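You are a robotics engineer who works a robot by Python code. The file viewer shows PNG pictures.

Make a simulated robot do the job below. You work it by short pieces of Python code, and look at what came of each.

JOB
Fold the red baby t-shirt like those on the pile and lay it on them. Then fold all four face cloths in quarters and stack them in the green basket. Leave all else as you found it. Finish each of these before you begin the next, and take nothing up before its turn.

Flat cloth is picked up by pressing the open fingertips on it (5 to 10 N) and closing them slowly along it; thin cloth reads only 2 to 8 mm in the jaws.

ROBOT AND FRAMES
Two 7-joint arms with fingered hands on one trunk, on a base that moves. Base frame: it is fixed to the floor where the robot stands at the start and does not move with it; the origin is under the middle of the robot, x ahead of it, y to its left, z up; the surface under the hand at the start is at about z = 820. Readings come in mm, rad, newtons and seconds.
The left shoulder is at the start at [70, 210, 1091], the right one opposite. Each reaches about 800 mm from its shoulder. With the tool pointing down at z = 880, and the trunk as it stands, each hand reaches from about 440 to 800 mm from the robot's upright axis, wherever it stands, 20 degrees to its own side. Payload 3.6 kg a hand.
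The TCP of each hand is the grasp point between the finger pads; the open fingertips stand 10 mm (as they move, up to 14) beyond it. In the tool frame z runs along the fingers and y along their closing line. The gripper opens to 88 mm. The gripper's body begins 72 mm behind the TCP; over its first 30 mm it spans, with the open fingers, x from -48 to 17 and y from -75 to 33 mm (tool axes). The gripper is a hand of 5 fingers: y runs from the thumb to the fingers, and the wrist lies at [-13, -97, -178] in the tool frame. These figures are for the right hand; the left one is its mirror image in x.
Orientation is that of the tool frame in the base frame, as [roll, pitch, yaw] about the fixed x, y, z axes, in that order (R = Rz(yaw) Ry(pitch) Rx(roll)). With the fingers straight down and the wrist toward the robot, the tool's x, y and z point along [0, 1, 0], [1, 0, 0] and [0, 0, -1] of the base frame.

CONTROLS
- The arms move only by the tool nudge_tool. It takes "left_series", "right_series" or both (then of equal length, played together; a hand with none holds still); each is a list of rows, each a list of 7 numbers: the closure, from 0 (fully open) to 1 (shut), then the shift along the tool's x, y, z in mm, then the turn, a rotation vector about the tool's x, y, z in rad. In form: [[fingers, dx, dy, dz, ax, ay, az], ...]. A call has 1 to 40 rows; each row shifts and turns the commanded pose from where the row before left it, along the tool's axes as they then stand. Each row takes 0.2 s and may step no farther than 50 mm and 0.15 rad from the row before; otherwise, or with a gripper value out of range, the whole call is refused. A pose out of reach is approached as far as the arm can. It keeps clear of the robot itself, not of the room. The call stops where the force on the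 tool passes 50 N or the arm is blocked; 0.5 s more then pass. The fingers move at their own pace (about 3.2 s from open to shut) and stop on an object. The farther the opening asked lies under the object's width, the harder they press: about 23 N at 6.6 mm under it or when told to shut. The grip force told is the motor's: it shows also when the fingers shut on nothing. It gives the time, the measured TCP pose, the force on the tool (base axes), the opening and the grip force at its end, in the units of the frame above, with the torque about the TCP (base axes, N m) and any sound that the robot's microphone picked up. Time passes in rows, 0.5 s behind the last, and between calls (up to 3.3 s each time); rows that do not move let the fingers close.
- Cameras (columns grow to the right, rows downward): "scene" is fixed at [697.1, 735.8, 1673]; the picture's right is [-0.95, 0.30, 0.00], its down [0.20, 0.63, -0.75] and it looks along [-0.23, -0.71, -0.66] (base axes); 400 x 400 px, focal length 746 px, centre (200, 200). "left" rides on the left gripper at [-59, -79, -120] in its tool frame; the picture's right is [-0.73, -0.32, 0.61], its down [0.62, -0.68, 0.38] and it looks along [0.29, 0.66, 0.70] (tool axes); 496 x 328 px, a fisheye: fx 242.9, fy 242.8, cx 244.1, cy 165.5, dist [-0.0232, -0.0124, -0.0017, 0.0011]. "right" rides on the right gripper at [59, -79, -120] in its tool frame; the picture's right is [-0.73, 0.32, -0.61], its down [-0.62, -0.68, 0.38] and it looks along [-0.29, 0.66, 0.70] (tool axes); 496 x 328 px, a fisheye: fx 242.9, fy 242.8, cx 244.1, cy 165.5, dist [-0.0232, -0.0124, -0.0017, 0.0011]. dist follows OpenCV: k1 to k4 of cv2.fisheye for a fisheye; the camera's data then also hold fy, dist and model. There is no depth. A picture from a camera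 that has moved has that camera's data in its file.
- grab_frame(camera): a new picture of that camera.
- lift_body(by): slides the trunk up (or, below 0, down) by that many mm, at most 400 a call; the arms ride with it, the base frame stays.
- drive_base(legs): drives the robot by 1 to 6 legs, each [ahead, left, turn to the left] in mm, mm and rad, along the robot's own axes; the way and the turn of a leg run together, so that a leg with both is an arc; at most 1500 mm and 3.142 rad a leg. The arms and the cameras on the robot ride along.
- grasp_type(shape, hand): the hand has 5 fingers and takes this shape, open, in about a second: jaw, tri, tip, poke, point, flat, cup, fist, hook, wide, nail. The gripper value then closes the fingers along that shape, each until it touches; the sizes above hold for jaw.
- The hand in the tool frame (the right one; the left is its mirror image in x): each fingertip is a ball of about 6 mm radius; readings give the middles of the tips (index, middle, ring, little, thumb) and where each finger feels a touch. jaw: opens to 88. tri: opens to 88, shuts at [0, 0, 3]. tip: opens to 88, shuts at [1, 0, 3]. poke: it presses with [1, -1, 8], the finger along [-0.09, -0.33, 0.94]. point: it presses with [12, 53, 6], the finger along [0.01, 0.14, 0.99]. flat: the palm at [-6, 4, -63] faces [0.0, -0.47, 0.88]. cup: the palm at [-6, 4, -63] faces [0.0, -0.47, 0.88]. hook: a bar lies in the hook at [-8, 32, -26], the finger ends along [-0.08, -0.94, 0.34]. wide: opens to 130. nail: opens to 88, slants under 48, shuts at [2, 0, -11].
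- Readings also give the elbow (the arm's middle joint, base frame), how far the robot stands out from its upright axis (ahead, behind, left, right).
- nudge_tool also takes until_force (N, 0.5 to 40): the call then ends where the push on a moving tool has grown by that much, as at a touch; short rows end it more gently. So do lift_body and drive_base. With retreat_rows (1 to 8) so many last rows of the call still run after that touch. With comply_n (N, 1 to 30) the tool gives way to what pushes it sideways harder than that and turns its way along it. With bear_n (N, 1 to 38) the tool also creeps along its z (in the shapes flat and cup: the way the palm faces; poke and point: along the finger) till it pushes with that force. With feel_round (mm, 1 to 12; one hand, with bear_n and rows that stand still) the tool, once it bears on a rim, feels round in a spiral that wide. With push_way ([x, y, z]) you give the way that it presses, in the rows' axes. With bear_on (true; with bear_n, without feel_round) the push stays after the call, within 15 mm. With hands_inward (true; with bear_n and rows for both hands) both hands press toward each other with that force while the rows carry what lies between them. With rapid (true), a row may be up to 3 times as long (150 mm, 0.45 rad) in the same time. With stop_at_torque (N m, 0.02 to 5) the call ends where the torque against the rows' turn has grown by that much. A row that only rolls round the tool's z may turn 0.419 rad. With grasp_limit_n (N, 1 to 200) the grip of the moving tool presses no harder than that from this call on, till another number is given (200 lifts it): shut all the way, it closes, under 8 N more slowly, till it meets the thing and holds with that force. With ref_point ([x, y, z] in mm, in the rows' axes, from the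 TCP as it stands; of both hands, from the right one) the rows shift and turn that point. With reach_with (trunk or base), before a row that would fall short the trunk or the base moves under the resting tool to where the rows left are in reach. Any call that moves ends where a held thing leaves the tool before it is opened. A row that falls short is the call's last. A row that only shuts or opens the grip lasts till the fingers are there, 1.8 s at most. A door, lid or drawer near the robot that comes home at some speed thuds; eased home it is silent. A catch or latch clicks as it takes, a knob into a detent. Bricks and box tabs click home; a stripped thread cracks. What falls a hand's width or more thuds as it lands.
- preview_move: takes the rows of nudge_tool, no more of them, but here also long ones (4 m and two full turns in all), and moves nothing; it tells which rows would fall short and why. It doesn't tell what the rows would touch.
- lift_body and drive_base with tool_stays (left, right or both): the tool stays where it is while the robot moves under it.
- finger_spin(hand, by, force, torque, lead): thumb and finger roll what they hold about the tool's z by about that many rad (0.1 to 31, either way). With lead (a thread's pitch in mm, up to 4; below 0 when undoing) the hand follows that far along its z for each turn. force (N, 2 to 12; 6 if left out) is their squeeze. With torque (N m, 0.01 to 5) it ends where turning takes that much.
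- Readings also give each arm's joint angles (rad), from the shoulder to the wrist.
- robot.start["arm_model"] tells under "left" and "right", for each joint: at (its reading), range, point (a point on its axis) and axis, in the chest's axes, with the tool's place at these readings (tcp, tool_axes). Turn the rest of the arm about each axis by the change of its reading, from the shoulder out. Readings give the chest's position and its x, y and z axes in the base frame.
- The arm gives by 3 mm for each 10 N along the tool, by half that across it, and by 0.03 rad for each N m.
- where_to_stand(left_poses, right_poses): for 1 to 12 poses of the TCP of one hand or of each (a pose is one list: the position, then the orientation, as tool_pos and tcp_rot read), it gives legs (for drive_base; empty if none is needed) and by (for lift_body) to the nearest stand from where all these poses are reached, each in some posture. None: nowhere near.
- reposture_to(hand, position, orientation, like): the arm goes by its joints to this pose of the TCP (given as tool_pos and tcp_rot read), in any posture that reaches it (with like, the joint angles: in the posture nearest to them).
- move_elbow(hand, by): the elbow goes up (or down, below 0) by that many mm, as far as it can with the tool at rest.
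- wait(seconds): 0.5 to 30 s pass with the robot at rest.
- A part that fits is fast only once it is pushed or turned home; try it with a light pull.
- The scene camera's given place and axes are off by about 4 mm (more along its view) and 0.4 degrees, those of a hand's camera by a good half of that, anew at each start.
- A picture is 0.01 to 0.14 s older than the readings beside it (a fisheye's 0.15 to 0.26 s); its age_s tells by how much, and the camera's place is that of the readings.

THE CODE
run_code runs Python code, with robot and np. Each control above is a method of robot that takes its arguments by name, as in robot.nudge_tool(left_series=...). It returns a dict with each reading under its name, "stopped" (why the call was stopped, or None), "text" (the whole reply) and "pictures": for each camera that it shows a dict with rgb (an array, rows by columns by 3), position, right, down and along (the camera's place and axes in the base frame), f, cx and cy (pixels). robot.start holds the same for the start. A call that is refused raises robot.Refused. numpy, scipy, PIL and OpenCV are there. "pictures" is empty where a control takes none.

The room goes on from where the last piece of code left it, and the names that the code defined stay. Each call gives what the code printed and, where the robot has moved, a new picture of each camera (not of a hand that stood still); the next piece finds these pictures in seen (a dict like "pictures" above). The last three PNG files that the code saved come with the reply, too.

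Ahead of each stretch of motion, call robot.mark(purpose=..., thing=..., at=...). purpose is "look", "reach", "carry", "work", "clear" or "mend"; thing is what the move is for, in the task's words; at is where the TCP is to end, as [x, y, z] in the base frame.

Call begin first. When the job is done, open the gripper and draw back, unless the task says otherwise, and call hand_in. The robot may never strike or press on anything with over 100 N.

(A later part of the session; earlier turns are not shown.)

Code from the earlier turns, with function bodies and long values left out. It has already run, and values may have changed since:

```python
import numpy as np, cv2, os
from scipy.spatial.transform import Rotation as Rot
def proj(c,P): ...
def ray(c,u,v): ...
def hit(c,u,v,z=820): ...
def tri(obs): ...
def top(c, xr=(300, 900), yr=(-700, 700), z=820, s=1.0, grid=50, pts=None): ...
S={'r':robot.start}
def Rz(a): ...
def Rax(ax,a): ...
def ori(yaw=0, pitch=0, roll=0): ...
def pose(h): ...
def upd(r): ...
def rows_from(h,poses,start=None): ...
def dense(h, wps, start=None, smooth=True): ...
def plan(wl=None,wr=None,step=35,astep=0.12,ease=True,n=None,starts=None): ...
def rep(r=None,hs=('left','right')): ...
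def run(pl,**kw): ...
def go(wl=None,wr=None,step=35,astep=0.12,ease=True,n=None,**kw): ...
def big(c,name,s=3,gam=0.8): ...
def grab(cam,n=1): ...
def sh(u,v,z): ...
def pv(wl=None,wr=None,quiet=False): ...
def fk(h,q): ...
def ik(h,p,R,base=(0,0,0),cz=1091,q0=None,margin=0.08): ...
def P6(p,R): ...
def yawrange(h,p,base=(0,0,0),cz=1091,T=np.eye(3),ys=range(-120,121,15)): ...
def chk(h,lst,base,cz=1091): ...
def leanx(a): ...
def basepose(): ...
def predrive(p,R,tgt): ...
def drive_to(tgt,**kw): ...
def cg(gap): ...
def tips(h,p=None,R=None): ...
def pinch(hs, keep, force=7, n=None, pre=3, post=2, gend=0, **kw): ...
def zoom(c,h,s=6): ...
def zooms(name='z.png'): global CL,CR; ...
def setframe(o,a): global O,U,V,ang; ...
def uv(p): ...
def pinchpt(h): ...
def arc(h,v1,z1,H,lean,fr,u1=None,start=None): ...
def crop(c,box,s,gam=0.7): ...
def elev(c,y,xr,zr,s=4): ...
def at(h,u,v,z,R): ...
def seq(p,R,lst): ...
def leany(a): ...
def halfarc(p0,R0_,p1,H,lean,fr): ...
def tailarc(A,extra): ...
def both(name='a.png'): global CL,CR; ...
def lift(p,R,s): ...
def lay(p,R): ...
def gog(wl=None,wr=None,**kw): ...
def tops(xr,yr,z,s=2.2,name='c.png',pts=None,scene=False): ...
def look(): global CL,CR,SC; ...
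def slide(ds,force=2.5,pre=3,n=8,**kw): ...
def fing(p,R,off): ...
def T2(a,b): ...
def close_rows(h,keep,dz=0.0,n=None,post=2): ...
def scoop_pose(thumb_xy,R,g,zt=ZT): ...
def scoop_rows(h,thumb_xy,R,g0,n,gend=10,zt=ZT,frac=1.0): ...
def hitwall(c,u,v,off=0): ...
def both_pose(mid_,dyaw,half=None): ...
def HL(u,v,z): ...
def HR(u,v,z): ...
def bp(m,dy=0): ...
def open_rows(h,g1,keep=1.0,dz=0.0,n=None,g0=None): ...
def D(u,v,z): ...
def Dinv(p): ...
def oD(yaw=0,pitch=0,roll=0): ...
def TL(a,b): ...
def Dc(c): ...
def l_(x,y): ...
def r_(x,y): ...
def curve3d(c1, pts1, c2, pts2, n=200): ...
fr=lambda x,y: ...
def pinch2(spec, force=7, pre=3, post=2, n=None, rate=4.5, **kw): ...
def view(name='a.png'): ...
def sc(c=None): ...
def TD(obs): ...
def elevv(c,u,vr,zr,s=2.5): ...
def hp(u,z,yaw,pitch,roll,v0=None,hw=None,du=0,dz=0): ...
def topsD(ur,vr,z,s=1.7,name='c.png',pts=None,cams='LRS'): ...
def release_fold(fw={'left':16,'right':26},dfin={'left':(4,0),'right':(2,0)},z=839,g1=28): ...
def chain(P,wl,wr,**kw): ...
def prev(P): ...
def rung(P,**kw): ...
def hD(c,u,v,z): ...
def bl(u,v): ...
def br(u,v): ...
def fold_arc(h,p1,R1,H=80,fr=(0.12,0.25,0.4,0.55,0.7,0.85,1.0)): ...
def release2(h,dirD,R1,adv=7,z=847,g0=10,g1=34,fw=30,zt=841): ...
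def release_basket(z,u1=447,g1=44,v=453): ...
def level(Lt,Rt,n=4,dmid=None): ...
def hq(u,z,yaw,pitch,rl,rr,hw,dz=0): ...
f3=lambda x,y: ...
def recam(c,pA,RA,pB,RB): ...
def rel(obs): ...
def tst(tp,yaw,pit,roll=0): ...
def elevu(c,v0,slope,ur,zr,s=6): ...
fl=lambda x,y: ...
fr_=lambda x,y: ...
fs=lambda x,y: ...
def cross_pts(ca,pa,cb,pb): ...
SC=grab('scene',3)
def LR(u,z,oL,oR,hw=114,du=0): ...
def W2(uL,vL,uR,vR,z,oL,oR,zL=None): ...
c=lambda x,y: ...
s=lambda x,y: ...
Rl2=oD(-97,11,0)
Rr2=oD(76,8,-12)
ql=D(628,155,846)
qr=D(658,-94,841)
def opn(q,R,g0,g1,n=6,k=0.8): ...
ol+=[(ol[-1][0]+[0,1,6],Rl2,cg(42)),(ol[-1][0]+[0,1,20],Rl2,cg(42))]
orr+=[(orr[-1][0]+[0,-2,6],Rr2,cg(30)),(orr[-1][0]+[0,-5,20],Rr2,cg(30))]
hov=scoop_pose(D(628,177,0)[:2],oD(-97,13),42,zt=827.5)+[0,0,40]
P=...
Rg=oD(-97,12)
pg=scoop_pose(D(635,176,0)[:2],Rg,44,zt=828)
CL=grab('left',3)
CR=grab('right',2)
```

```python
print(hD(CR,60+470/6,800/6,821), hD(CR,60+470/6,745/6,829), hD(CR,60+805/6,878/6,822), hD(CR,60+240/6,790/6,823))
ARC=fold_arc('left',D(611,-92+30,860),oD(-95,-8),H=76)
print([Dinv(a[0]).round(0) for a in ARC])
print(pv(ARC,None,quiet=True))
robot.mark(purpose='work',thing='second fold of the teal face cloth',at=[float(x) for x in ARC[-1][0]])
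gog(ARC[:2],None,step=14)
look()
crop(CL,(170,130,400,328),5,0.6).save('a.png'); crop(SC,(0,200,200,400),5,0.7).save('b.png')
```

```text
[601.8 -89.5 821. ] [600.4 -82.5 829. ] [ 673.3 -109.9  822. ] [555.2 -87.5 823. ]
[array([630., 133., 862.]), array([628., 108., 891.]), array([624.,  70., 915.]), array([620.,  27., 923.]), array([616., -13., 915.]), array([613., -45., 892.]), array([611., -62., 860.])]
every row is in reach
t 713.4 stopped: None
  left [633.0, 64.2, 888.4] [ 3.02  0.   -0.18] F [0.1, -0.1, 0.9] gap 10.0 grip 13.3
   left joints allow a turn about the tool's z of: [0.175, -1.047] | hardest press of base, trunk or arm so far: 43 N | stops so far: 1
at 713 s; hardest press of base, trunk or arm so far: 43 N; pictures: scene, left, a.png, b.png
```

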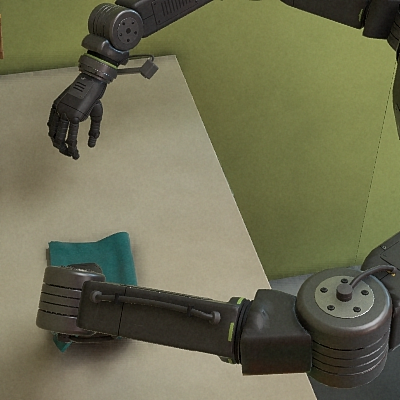

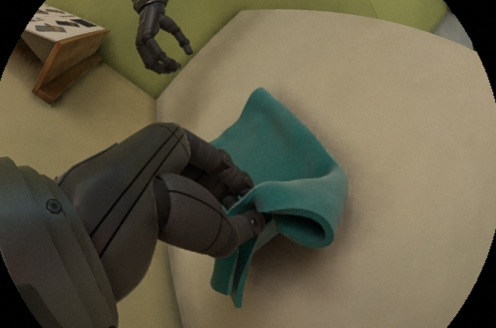

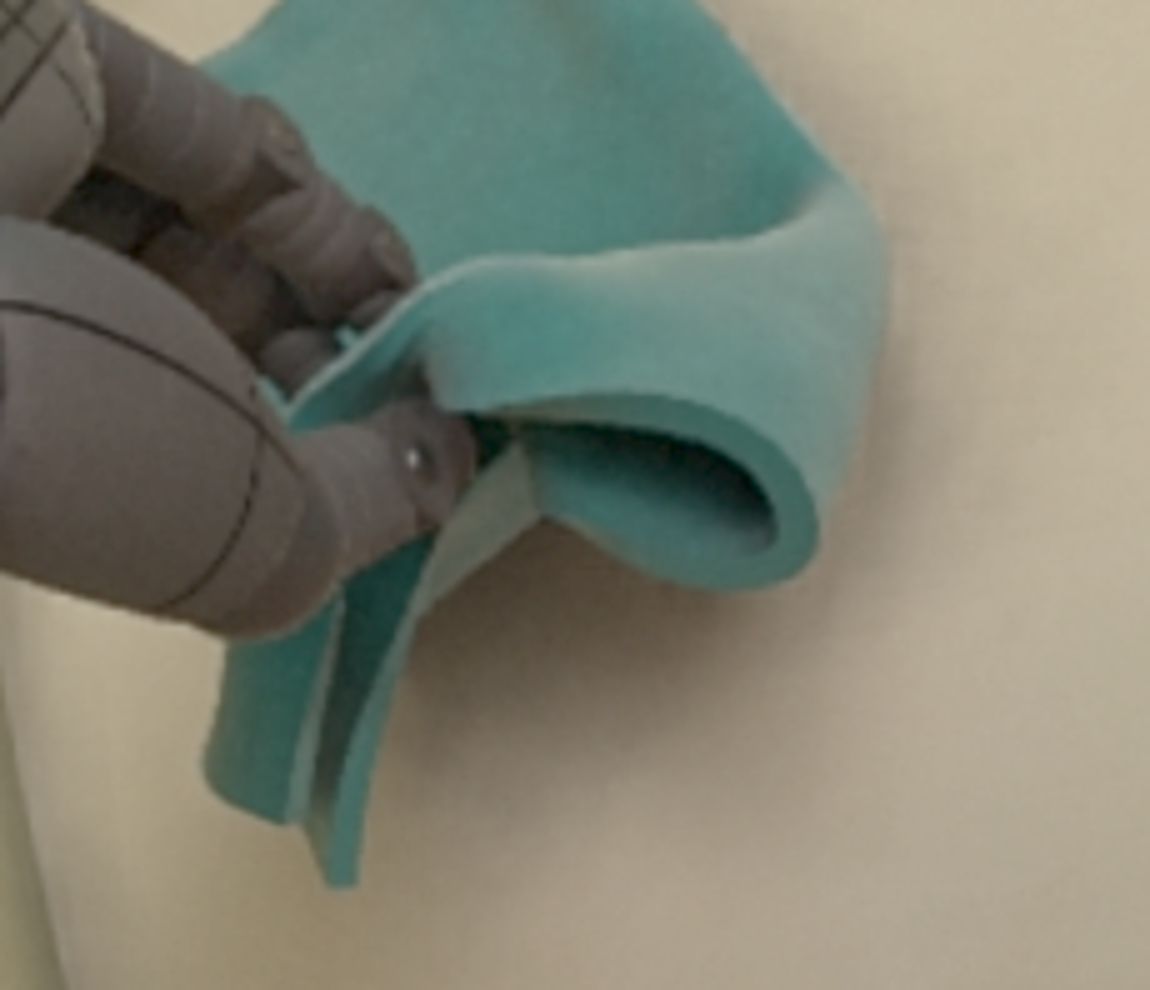

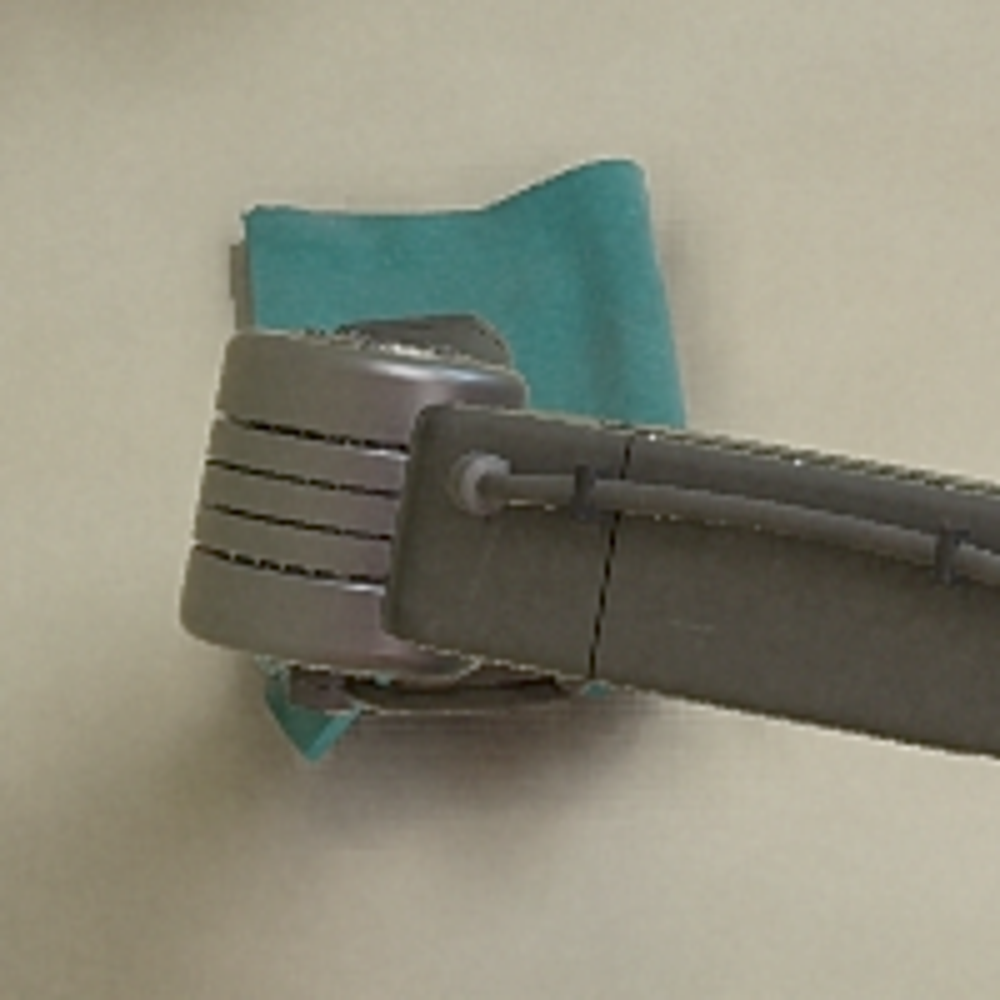

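```python
gog(ARC[2:4],None,step=18)
look()
crop(CL,(170,130,400,328),5,0.6).save('a.png'); crop(SC,(0,200,200,400),5,0.7).save('b.png'); crop(CR,(40,0,260,170),5,0.6).save('c.png')
```

```text
t 716.3 stopped: None
  left [620.0, -15.5, 922.4] [ 3.12 -0.   -0.17] F [0.6, 0.0, 1.1] gap 10.0 grip 13.1
   left joints allow a turn about the tool's z of: [0.349, -2.793] | hardest press of base, trunk or arm so far: 43 N | stops so far: 1
at 716 s; hardest press of base, trunk or arm so far: 43 N; pictures: scene, left, a.png, b.png, c.png
```

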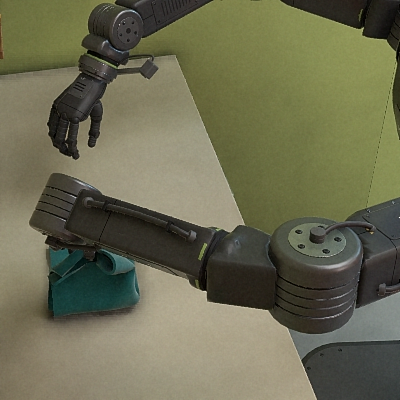

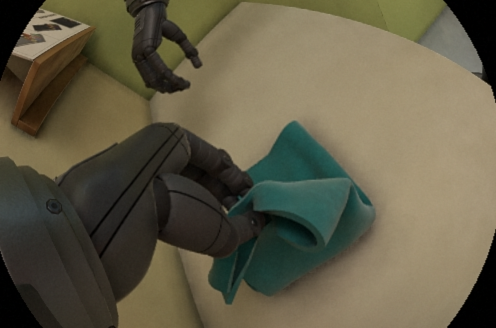

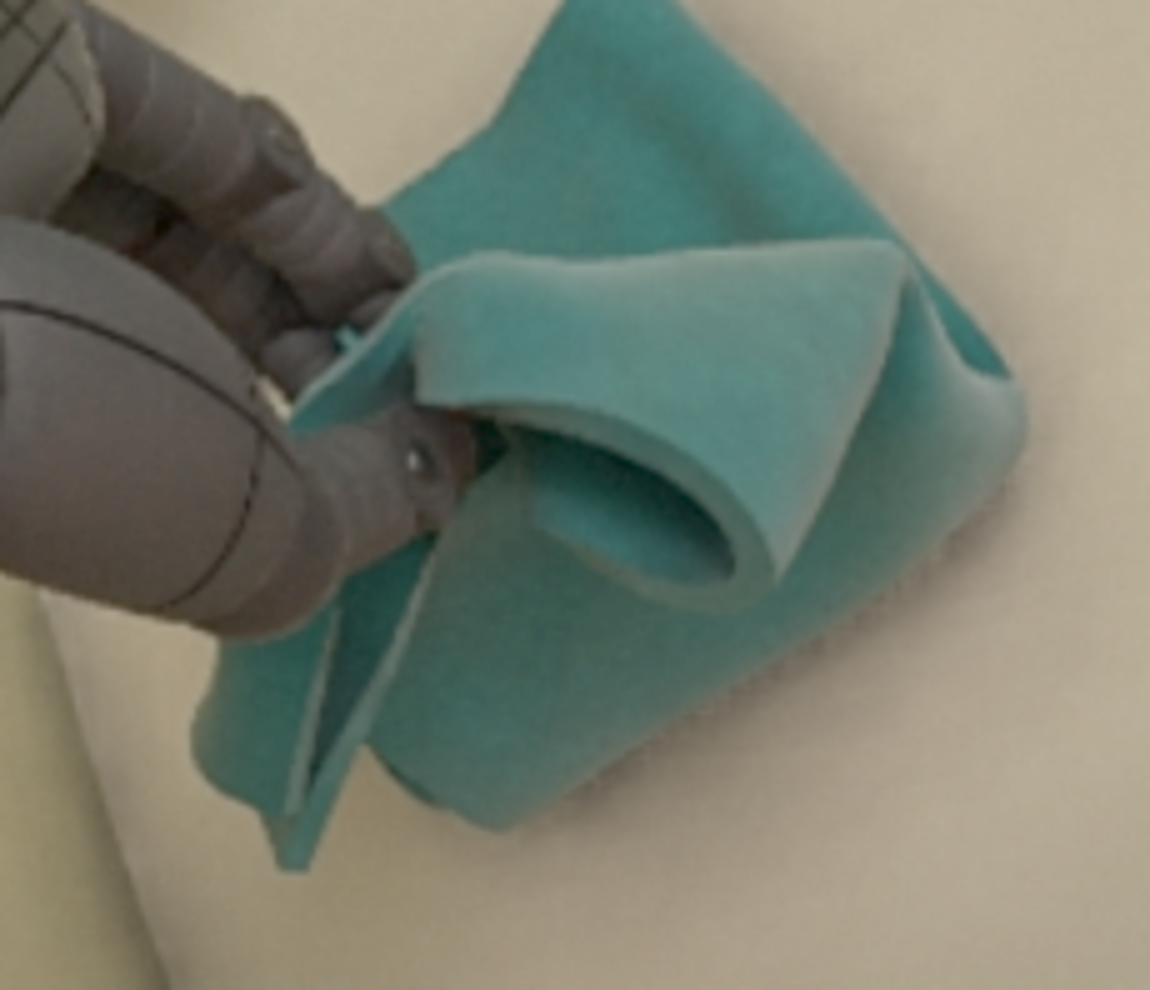

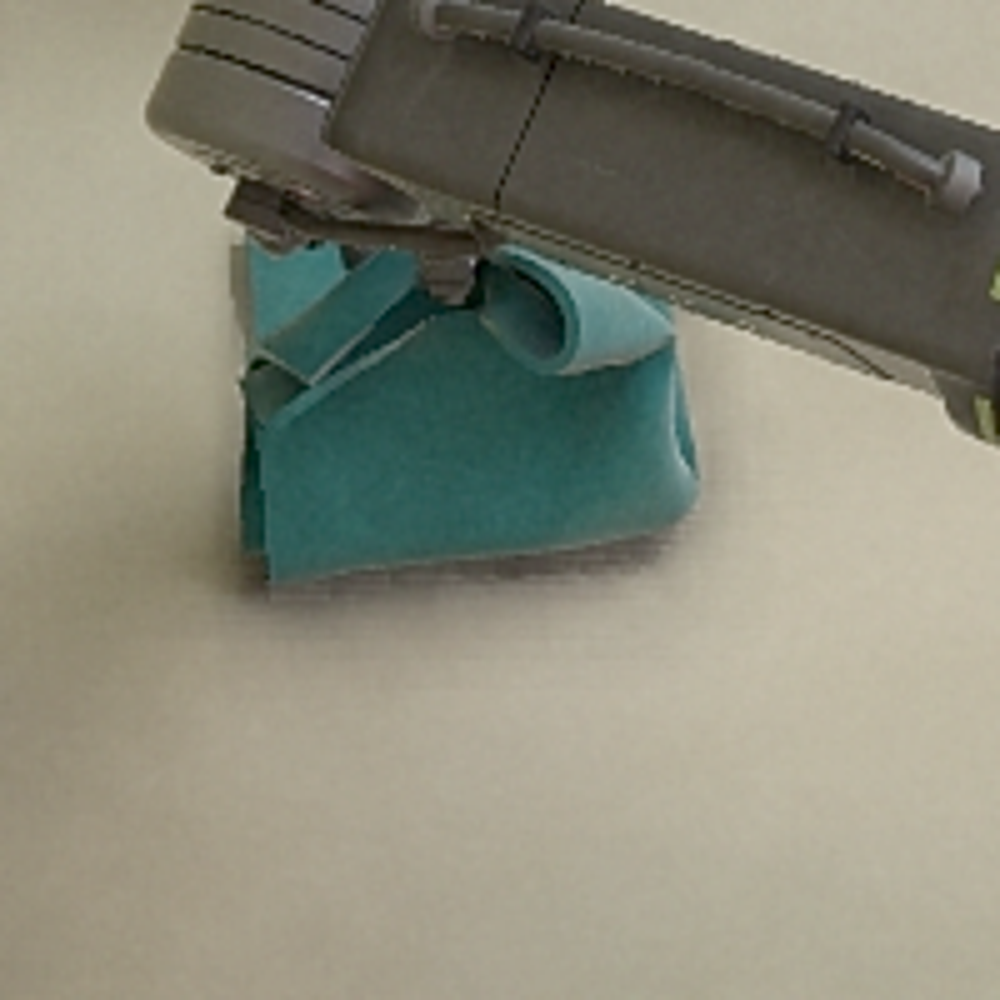

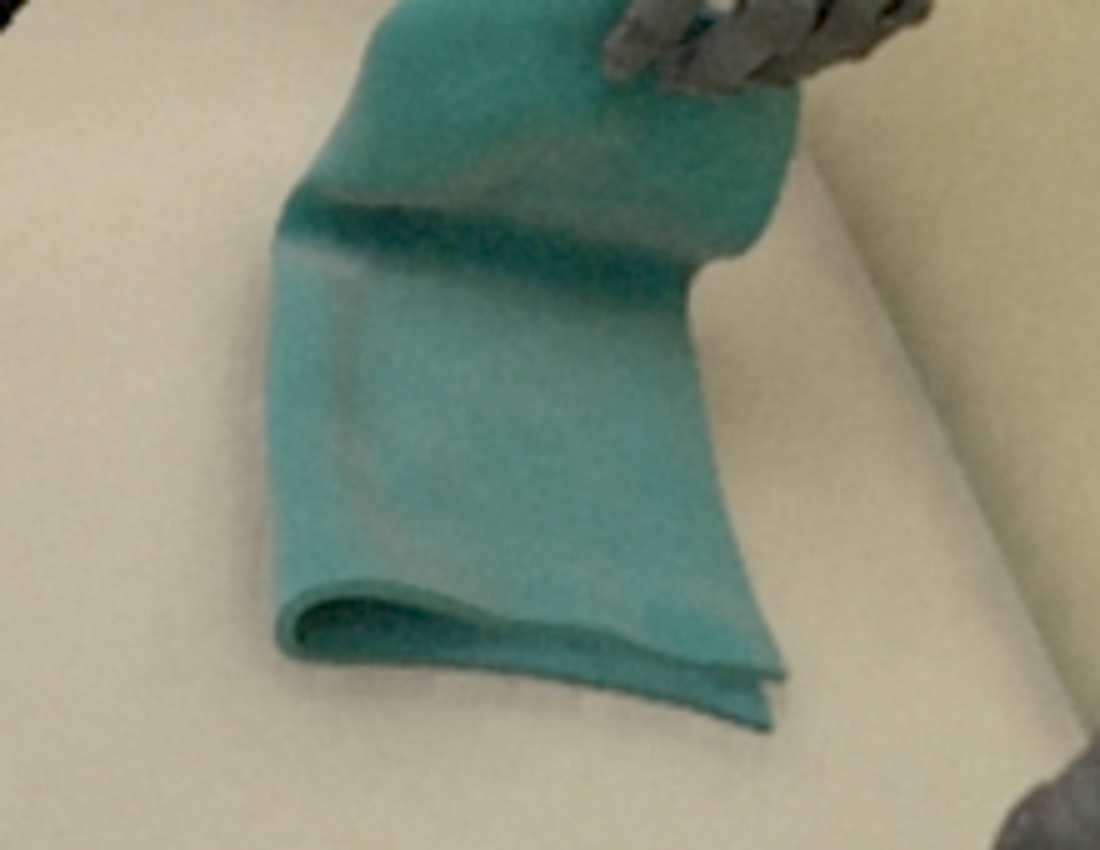

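```python
W=[(D(616,-15,914),ARC[4][1],None),(D(612,-47,892),oD(-95,-9),None),(D(610,-66,864),oD(-95,-14),None)]
gog(W,None,step=16)
look()
big(CL,'a.png',3); crop(CR,(40,0,260,170),6,0.6).save('b.png')
topsD((520,720),(-140,90),834,s=2.4,name='c.png')
```

```text
t 718.8 stopped: None
  left [603.7, -108.7, 863.7] [-2.89  0.   -0.16] F [-0.7, 0.8, 1.1] gap 9.9 grip 12.9
   left joints allow a turn about the tool's z of: [0.175, -2.269] | hardest press of base, trunk or arm so far: 43 N | stops so far: 1
at 719 s; hardest press of base, trunk or arm so far: 43 N; pictures: scene, left, a.png, b.png, c.png
```

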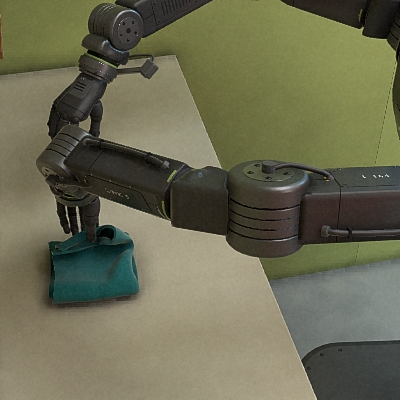

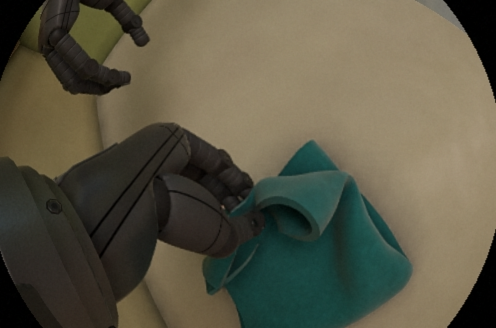

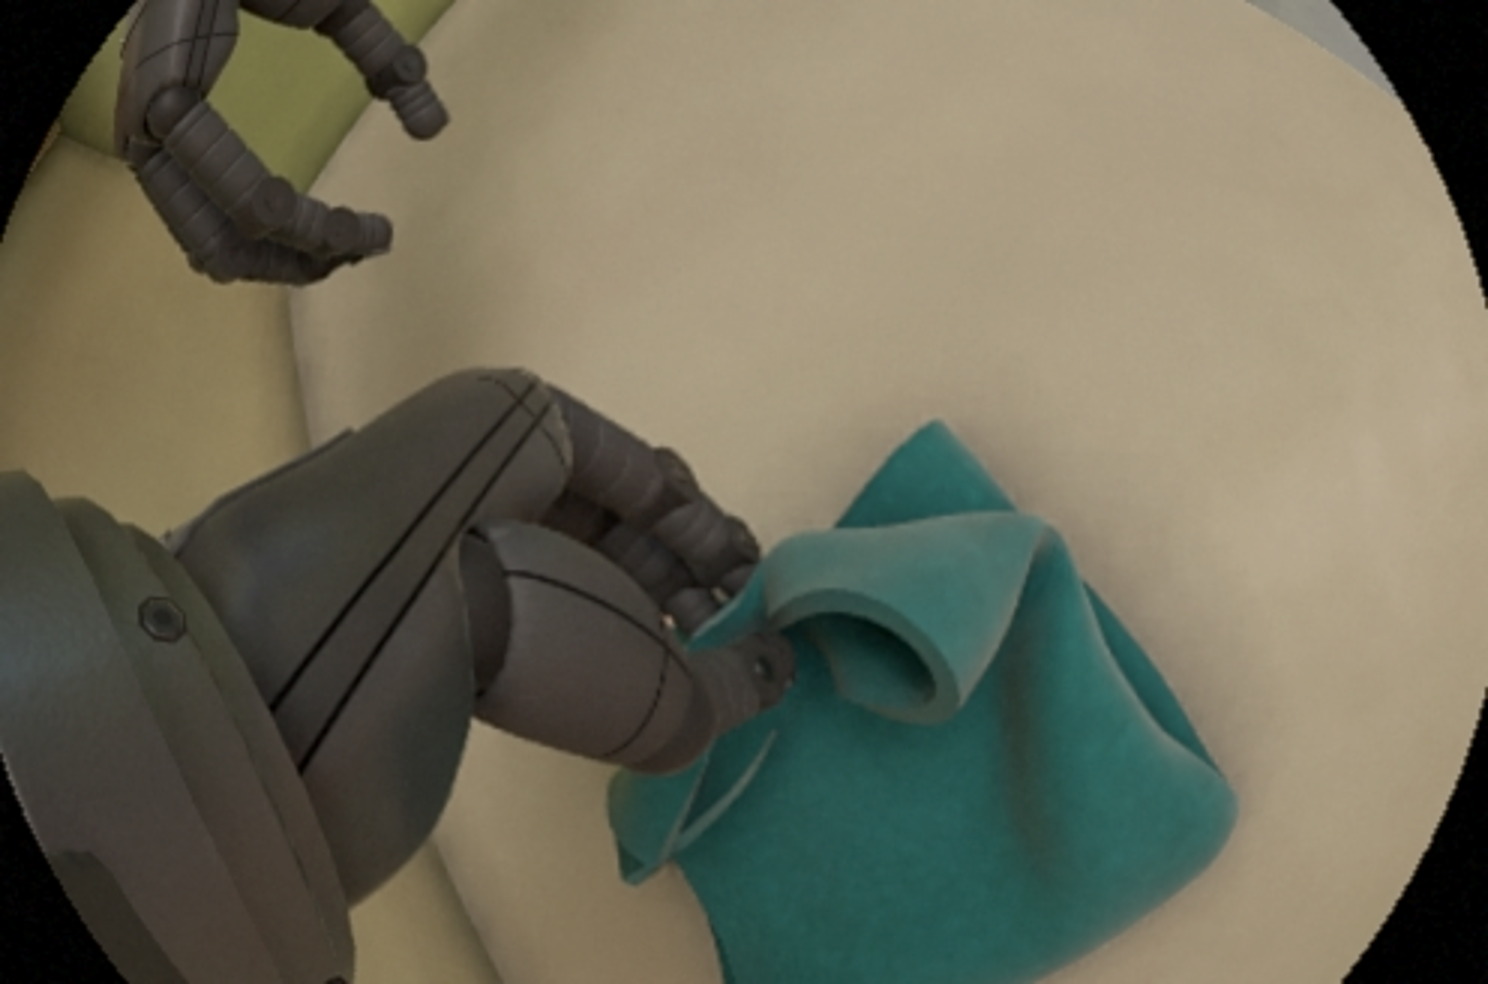

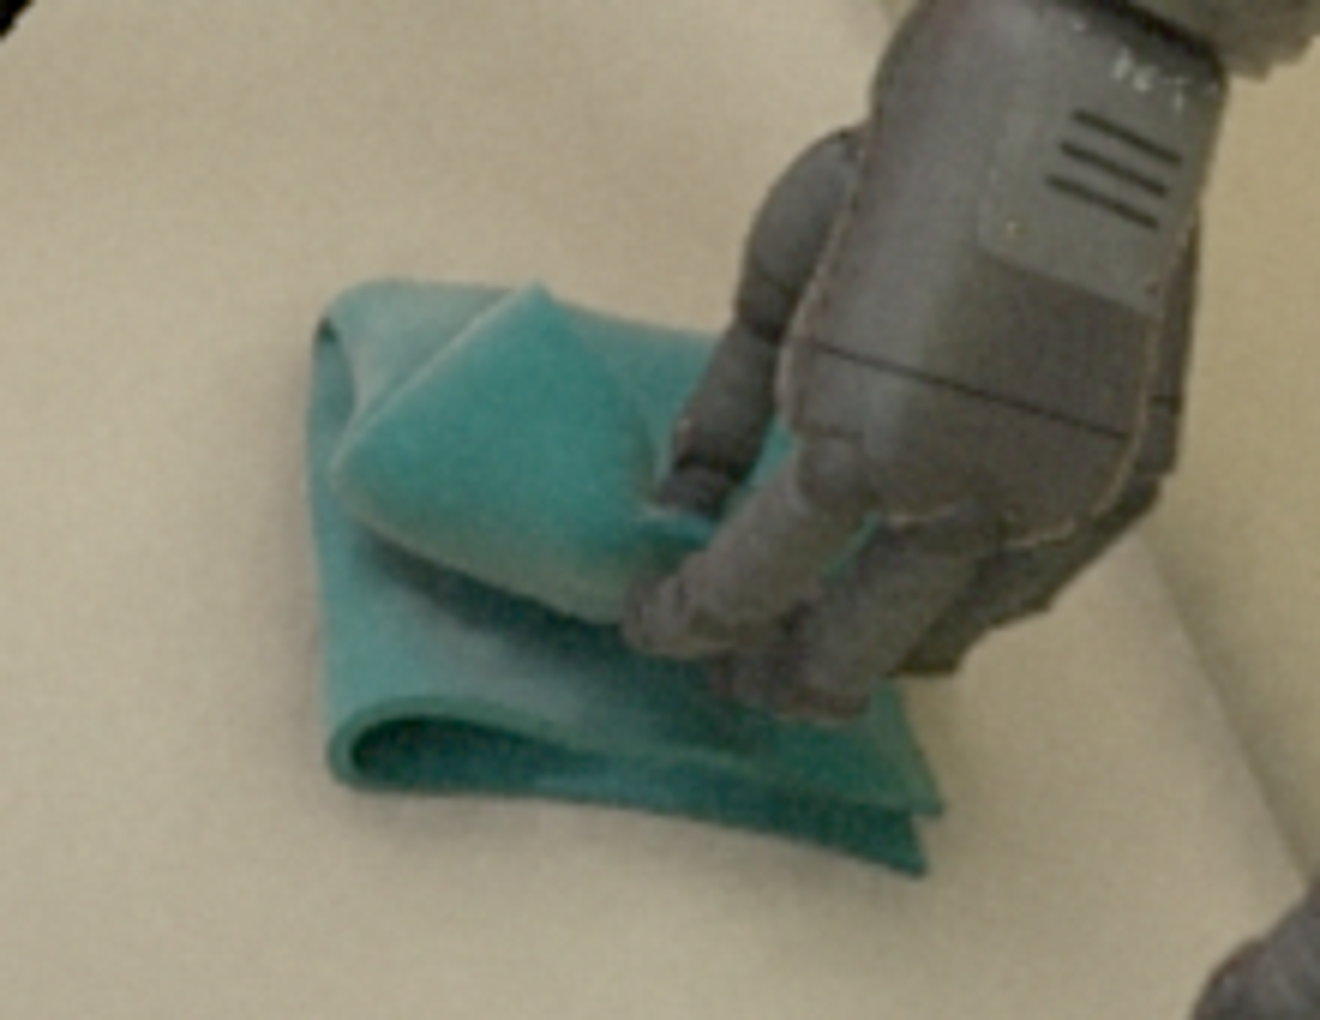

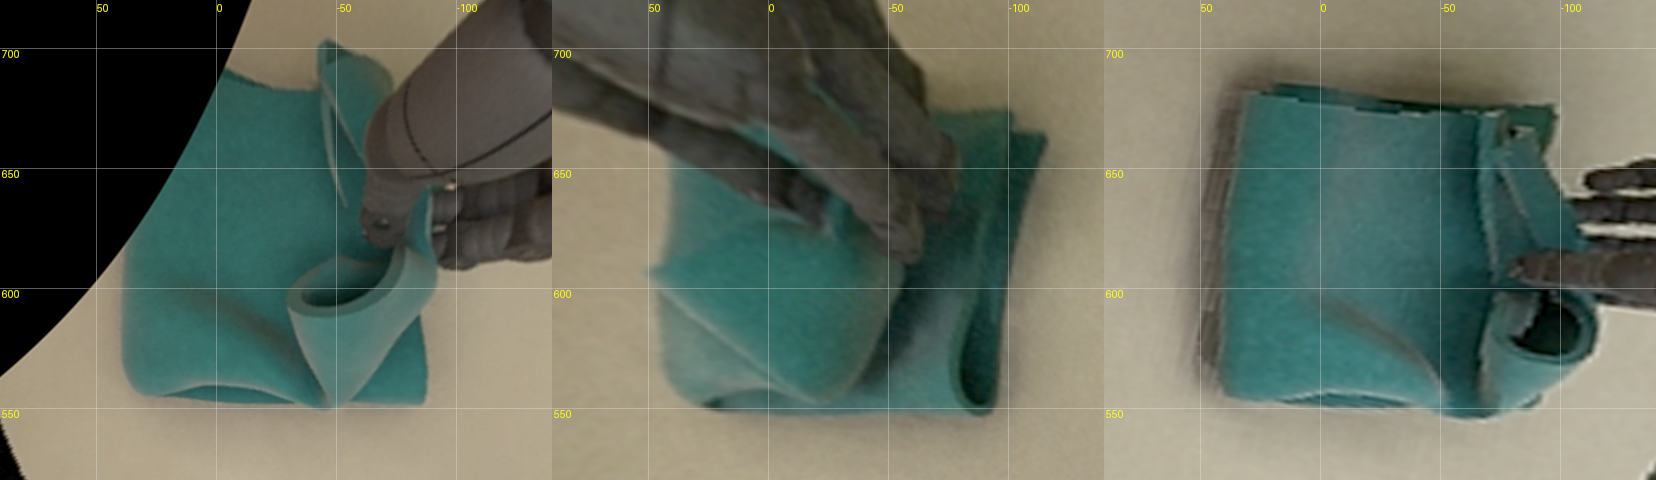

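```python
P=plan([(D(610,-73,856),oD(-97,-18),None)],None,step=8,astep=0.06)
# release from the end of that short advance
import copy
r_save=S['r']; tmp=dict(r_save); tmp['left_tool_pos']=list(P['left'][-1][0]); tmp['left_tcp_rot']=list(Rot.from_matrix(P['left'][-1][1]).as_euler('xyz')); S['r']=tmp
o=release2('left',(-0.06,-1),oD(-95,2),adv=1,z=854,g0=12,fw=22,zt=851); S['r']=r_save
P={'left':P['left']+o[1:]}
print([Dinv(x[0]).round(0) for x in P['left']])
hov=scoop_pose(D(620,48,0)[:2],oD(-93,14),44,zt=828.5)+[0,0,62]
P=chain(P,[(D(612,-40,905),oD(-94,8),cg(40)),(hov,oD(-93,13),cg(44))],None,step=30)
print(prev(P))
robot.mark(purpose='clear',thing='teal face cloth, second fold',at=[float(x) for x in hov])
rung(P)
look()
big(CL,'a.png',3); crop(CR,(40,0,260,170),6,0.6).save('b.png')
topsD((520,720),(-140,90),836,s=2.4,name='c.png')
```

```text
[array([610., -70., 860.]), array([610., -73., 856.]), array([610., -74., 854.]), array([610., -77., 853.]), array([609., -79., 853.]), array([609., -82., 853.]), array([609., -84., 853.]), array([608., -93., 853.]), array([608., -98., 854.]), array([ 608., -104.,  854.]), array([ 608., -110.,  855.]), array([ 608., -112.,  863.]), array([ 608., -110.,  881.])]
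every row is in reach
t 723.2 stopped: None
  left [618.8, -20.9, 899.1] [ 2.92  0.   -0.12] F [0.3, -0.7, 1.4] gap 42.5 grip 0.1
   left joints allow a turn about the tool's z of: [0.349, -0.698] | hardest press of base, trunk or arm so far: 43 N | stops so far: 1
at 723 s; hardest press of base, trunk or arm so far: 43 N; pictures: scene, left, a.png, b.png, c.png
```

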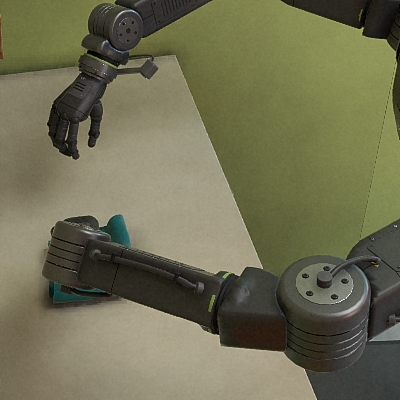

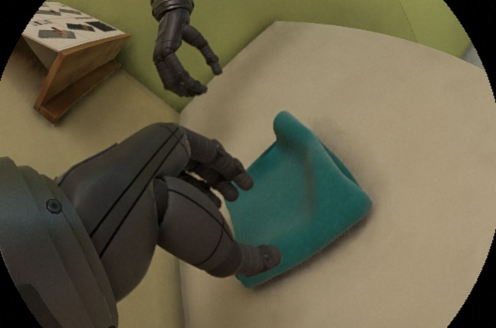

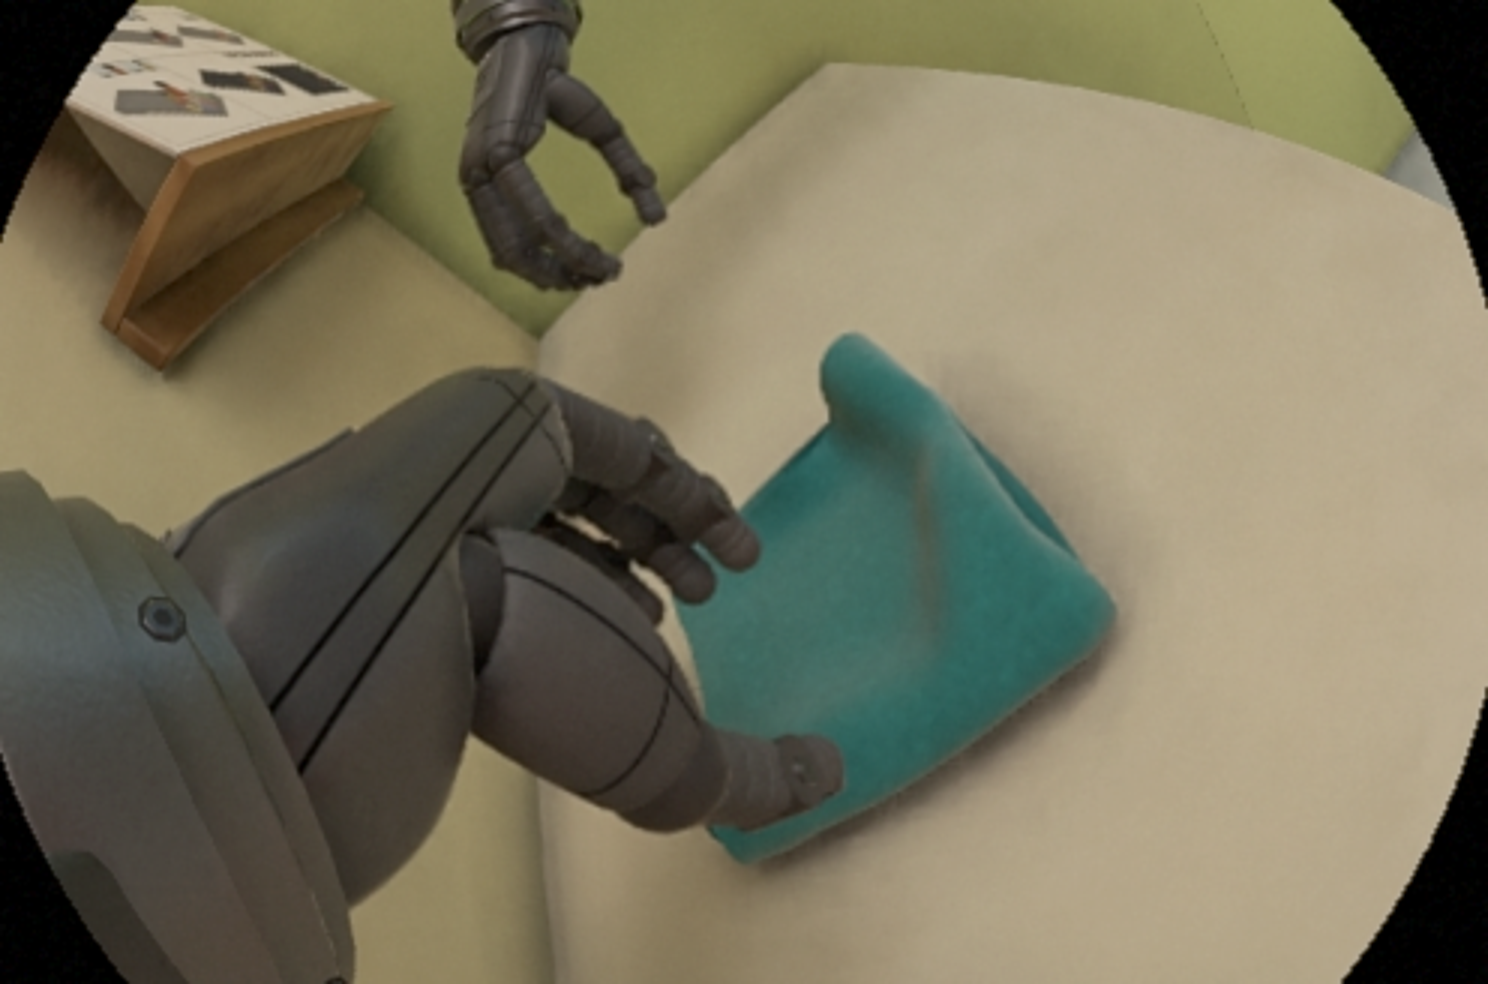

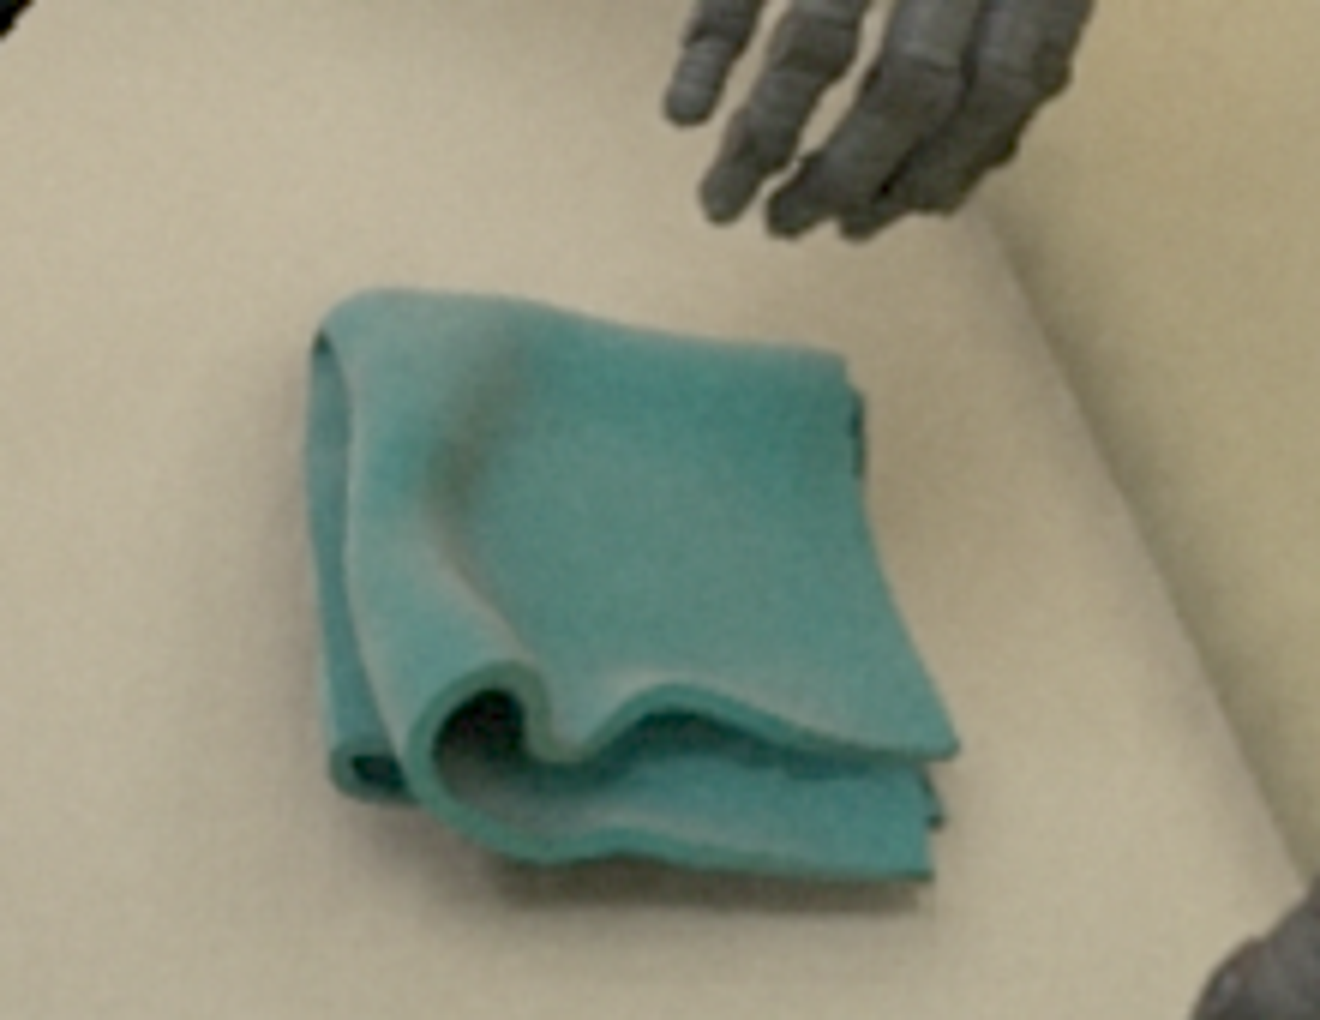

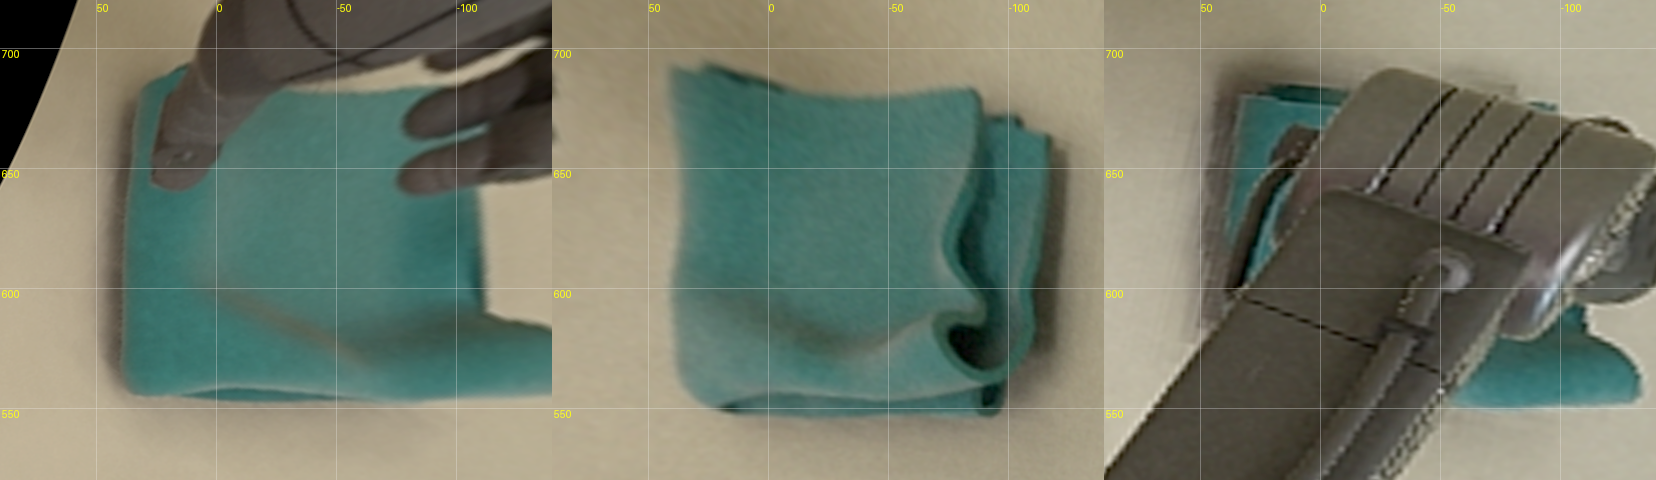

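```python
topsD((540,700),(-10,80),828,s=5,name='c.png',cams='L')
Rg=oD(-91,14); pg=scoop_pose(D(616,48.5,0)[:2],Rg,44,zt=828.5)
robot.mark(purpose='reach',thing='folded teal face cloth, by its spine',at=[float(x) for x in pg])
gog([(pg+[0,0,25],Rg,cg(44)),(pg,Rg,cg(44))],None,step=18)
CL=grab('left',3); crop(CL,(190,110,420,320),5,0.6).save('a.png')
```

```text
t 724.7 stopped: None
  left [616.3, -21.3, 838.6] [ 2.89  0.   -0.08] F [0.4, -0.5, 3.0] gap 42.7 grip 0.0
   left joints allow a turn about the tool's z of: [0.524, -0.698] | hardest press of base, trunk or arm so far: 43 N | stops so far: 1
at 725 s; hardest press of base, trunk or arm so far: 43 N; pictures: scene, left, c.png, a.png
```

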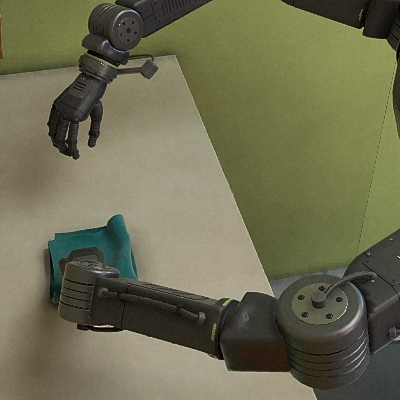

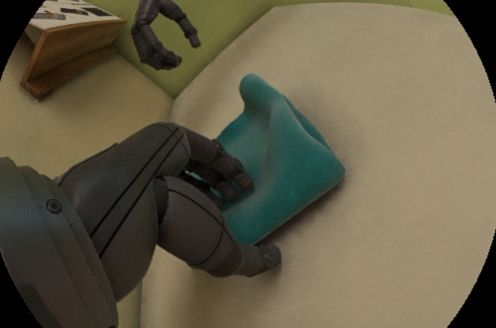

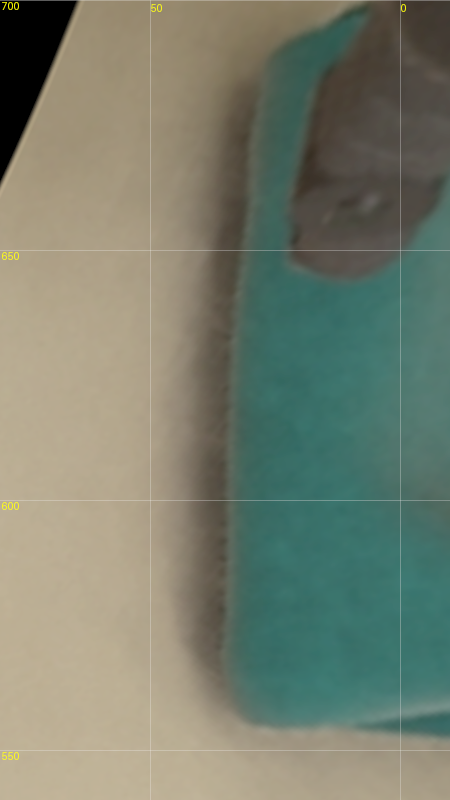

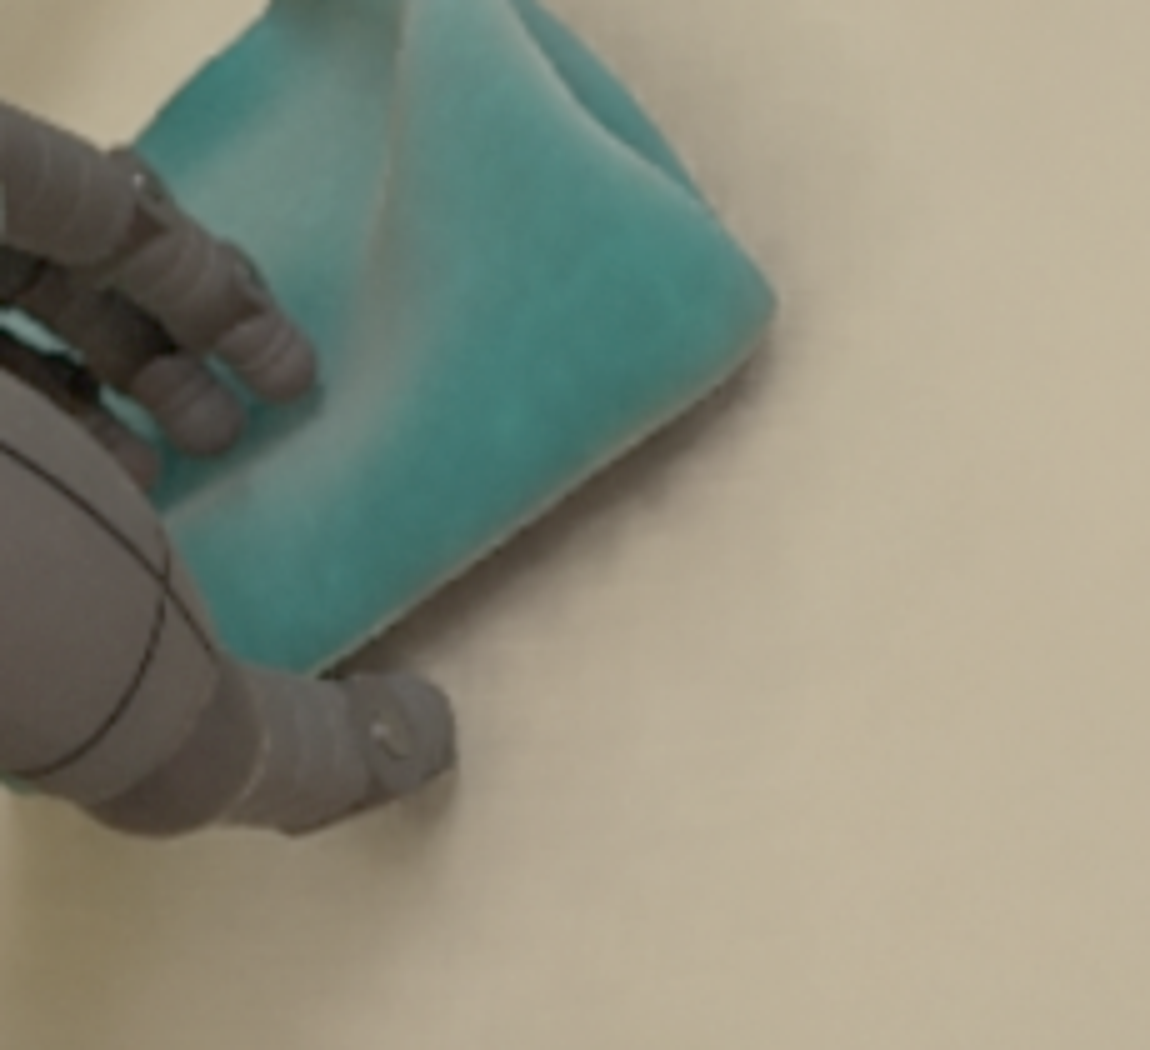

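```python
pinch2({'left':dict(keep=0.15)},force=6,pre=2,grasp_limit_n=12)
CL=grab('left',3); crop(CL,(190,110,420,320),5,0.6).save('a.png')
CR=grab('right',2); crop(CR,(40,0,260,170),5,0.6).save('b.png')
```

```text
t 728.6 stopped: None
  left [615.2, -25.6, 837.7] [ 2.89  0.   -0.08] F [0.4, -0.7, 6.4] gap 18.2 grip 11.9
   left_mean force: [0.05, -1.04, 6.76] | right_mean force: [0.3, 0.2, -0.47] | left joints allow a turn about the tool's z of: [0.524, -0.698] | hardest press of base, trunk or arm so far: 43 N | stops so far: 1
left [[-5.0, 15.2, 3.1], [9.4, 16.1, 2.2], [23.4, 12.8, 0.8], [36.5, 13.5, -10.5], [0.2, -4.9, 0.1]]
at 729 s; hardest press of base, trunk or arm so far: 43 N; pictures: scene, left, a.png, b.png
```

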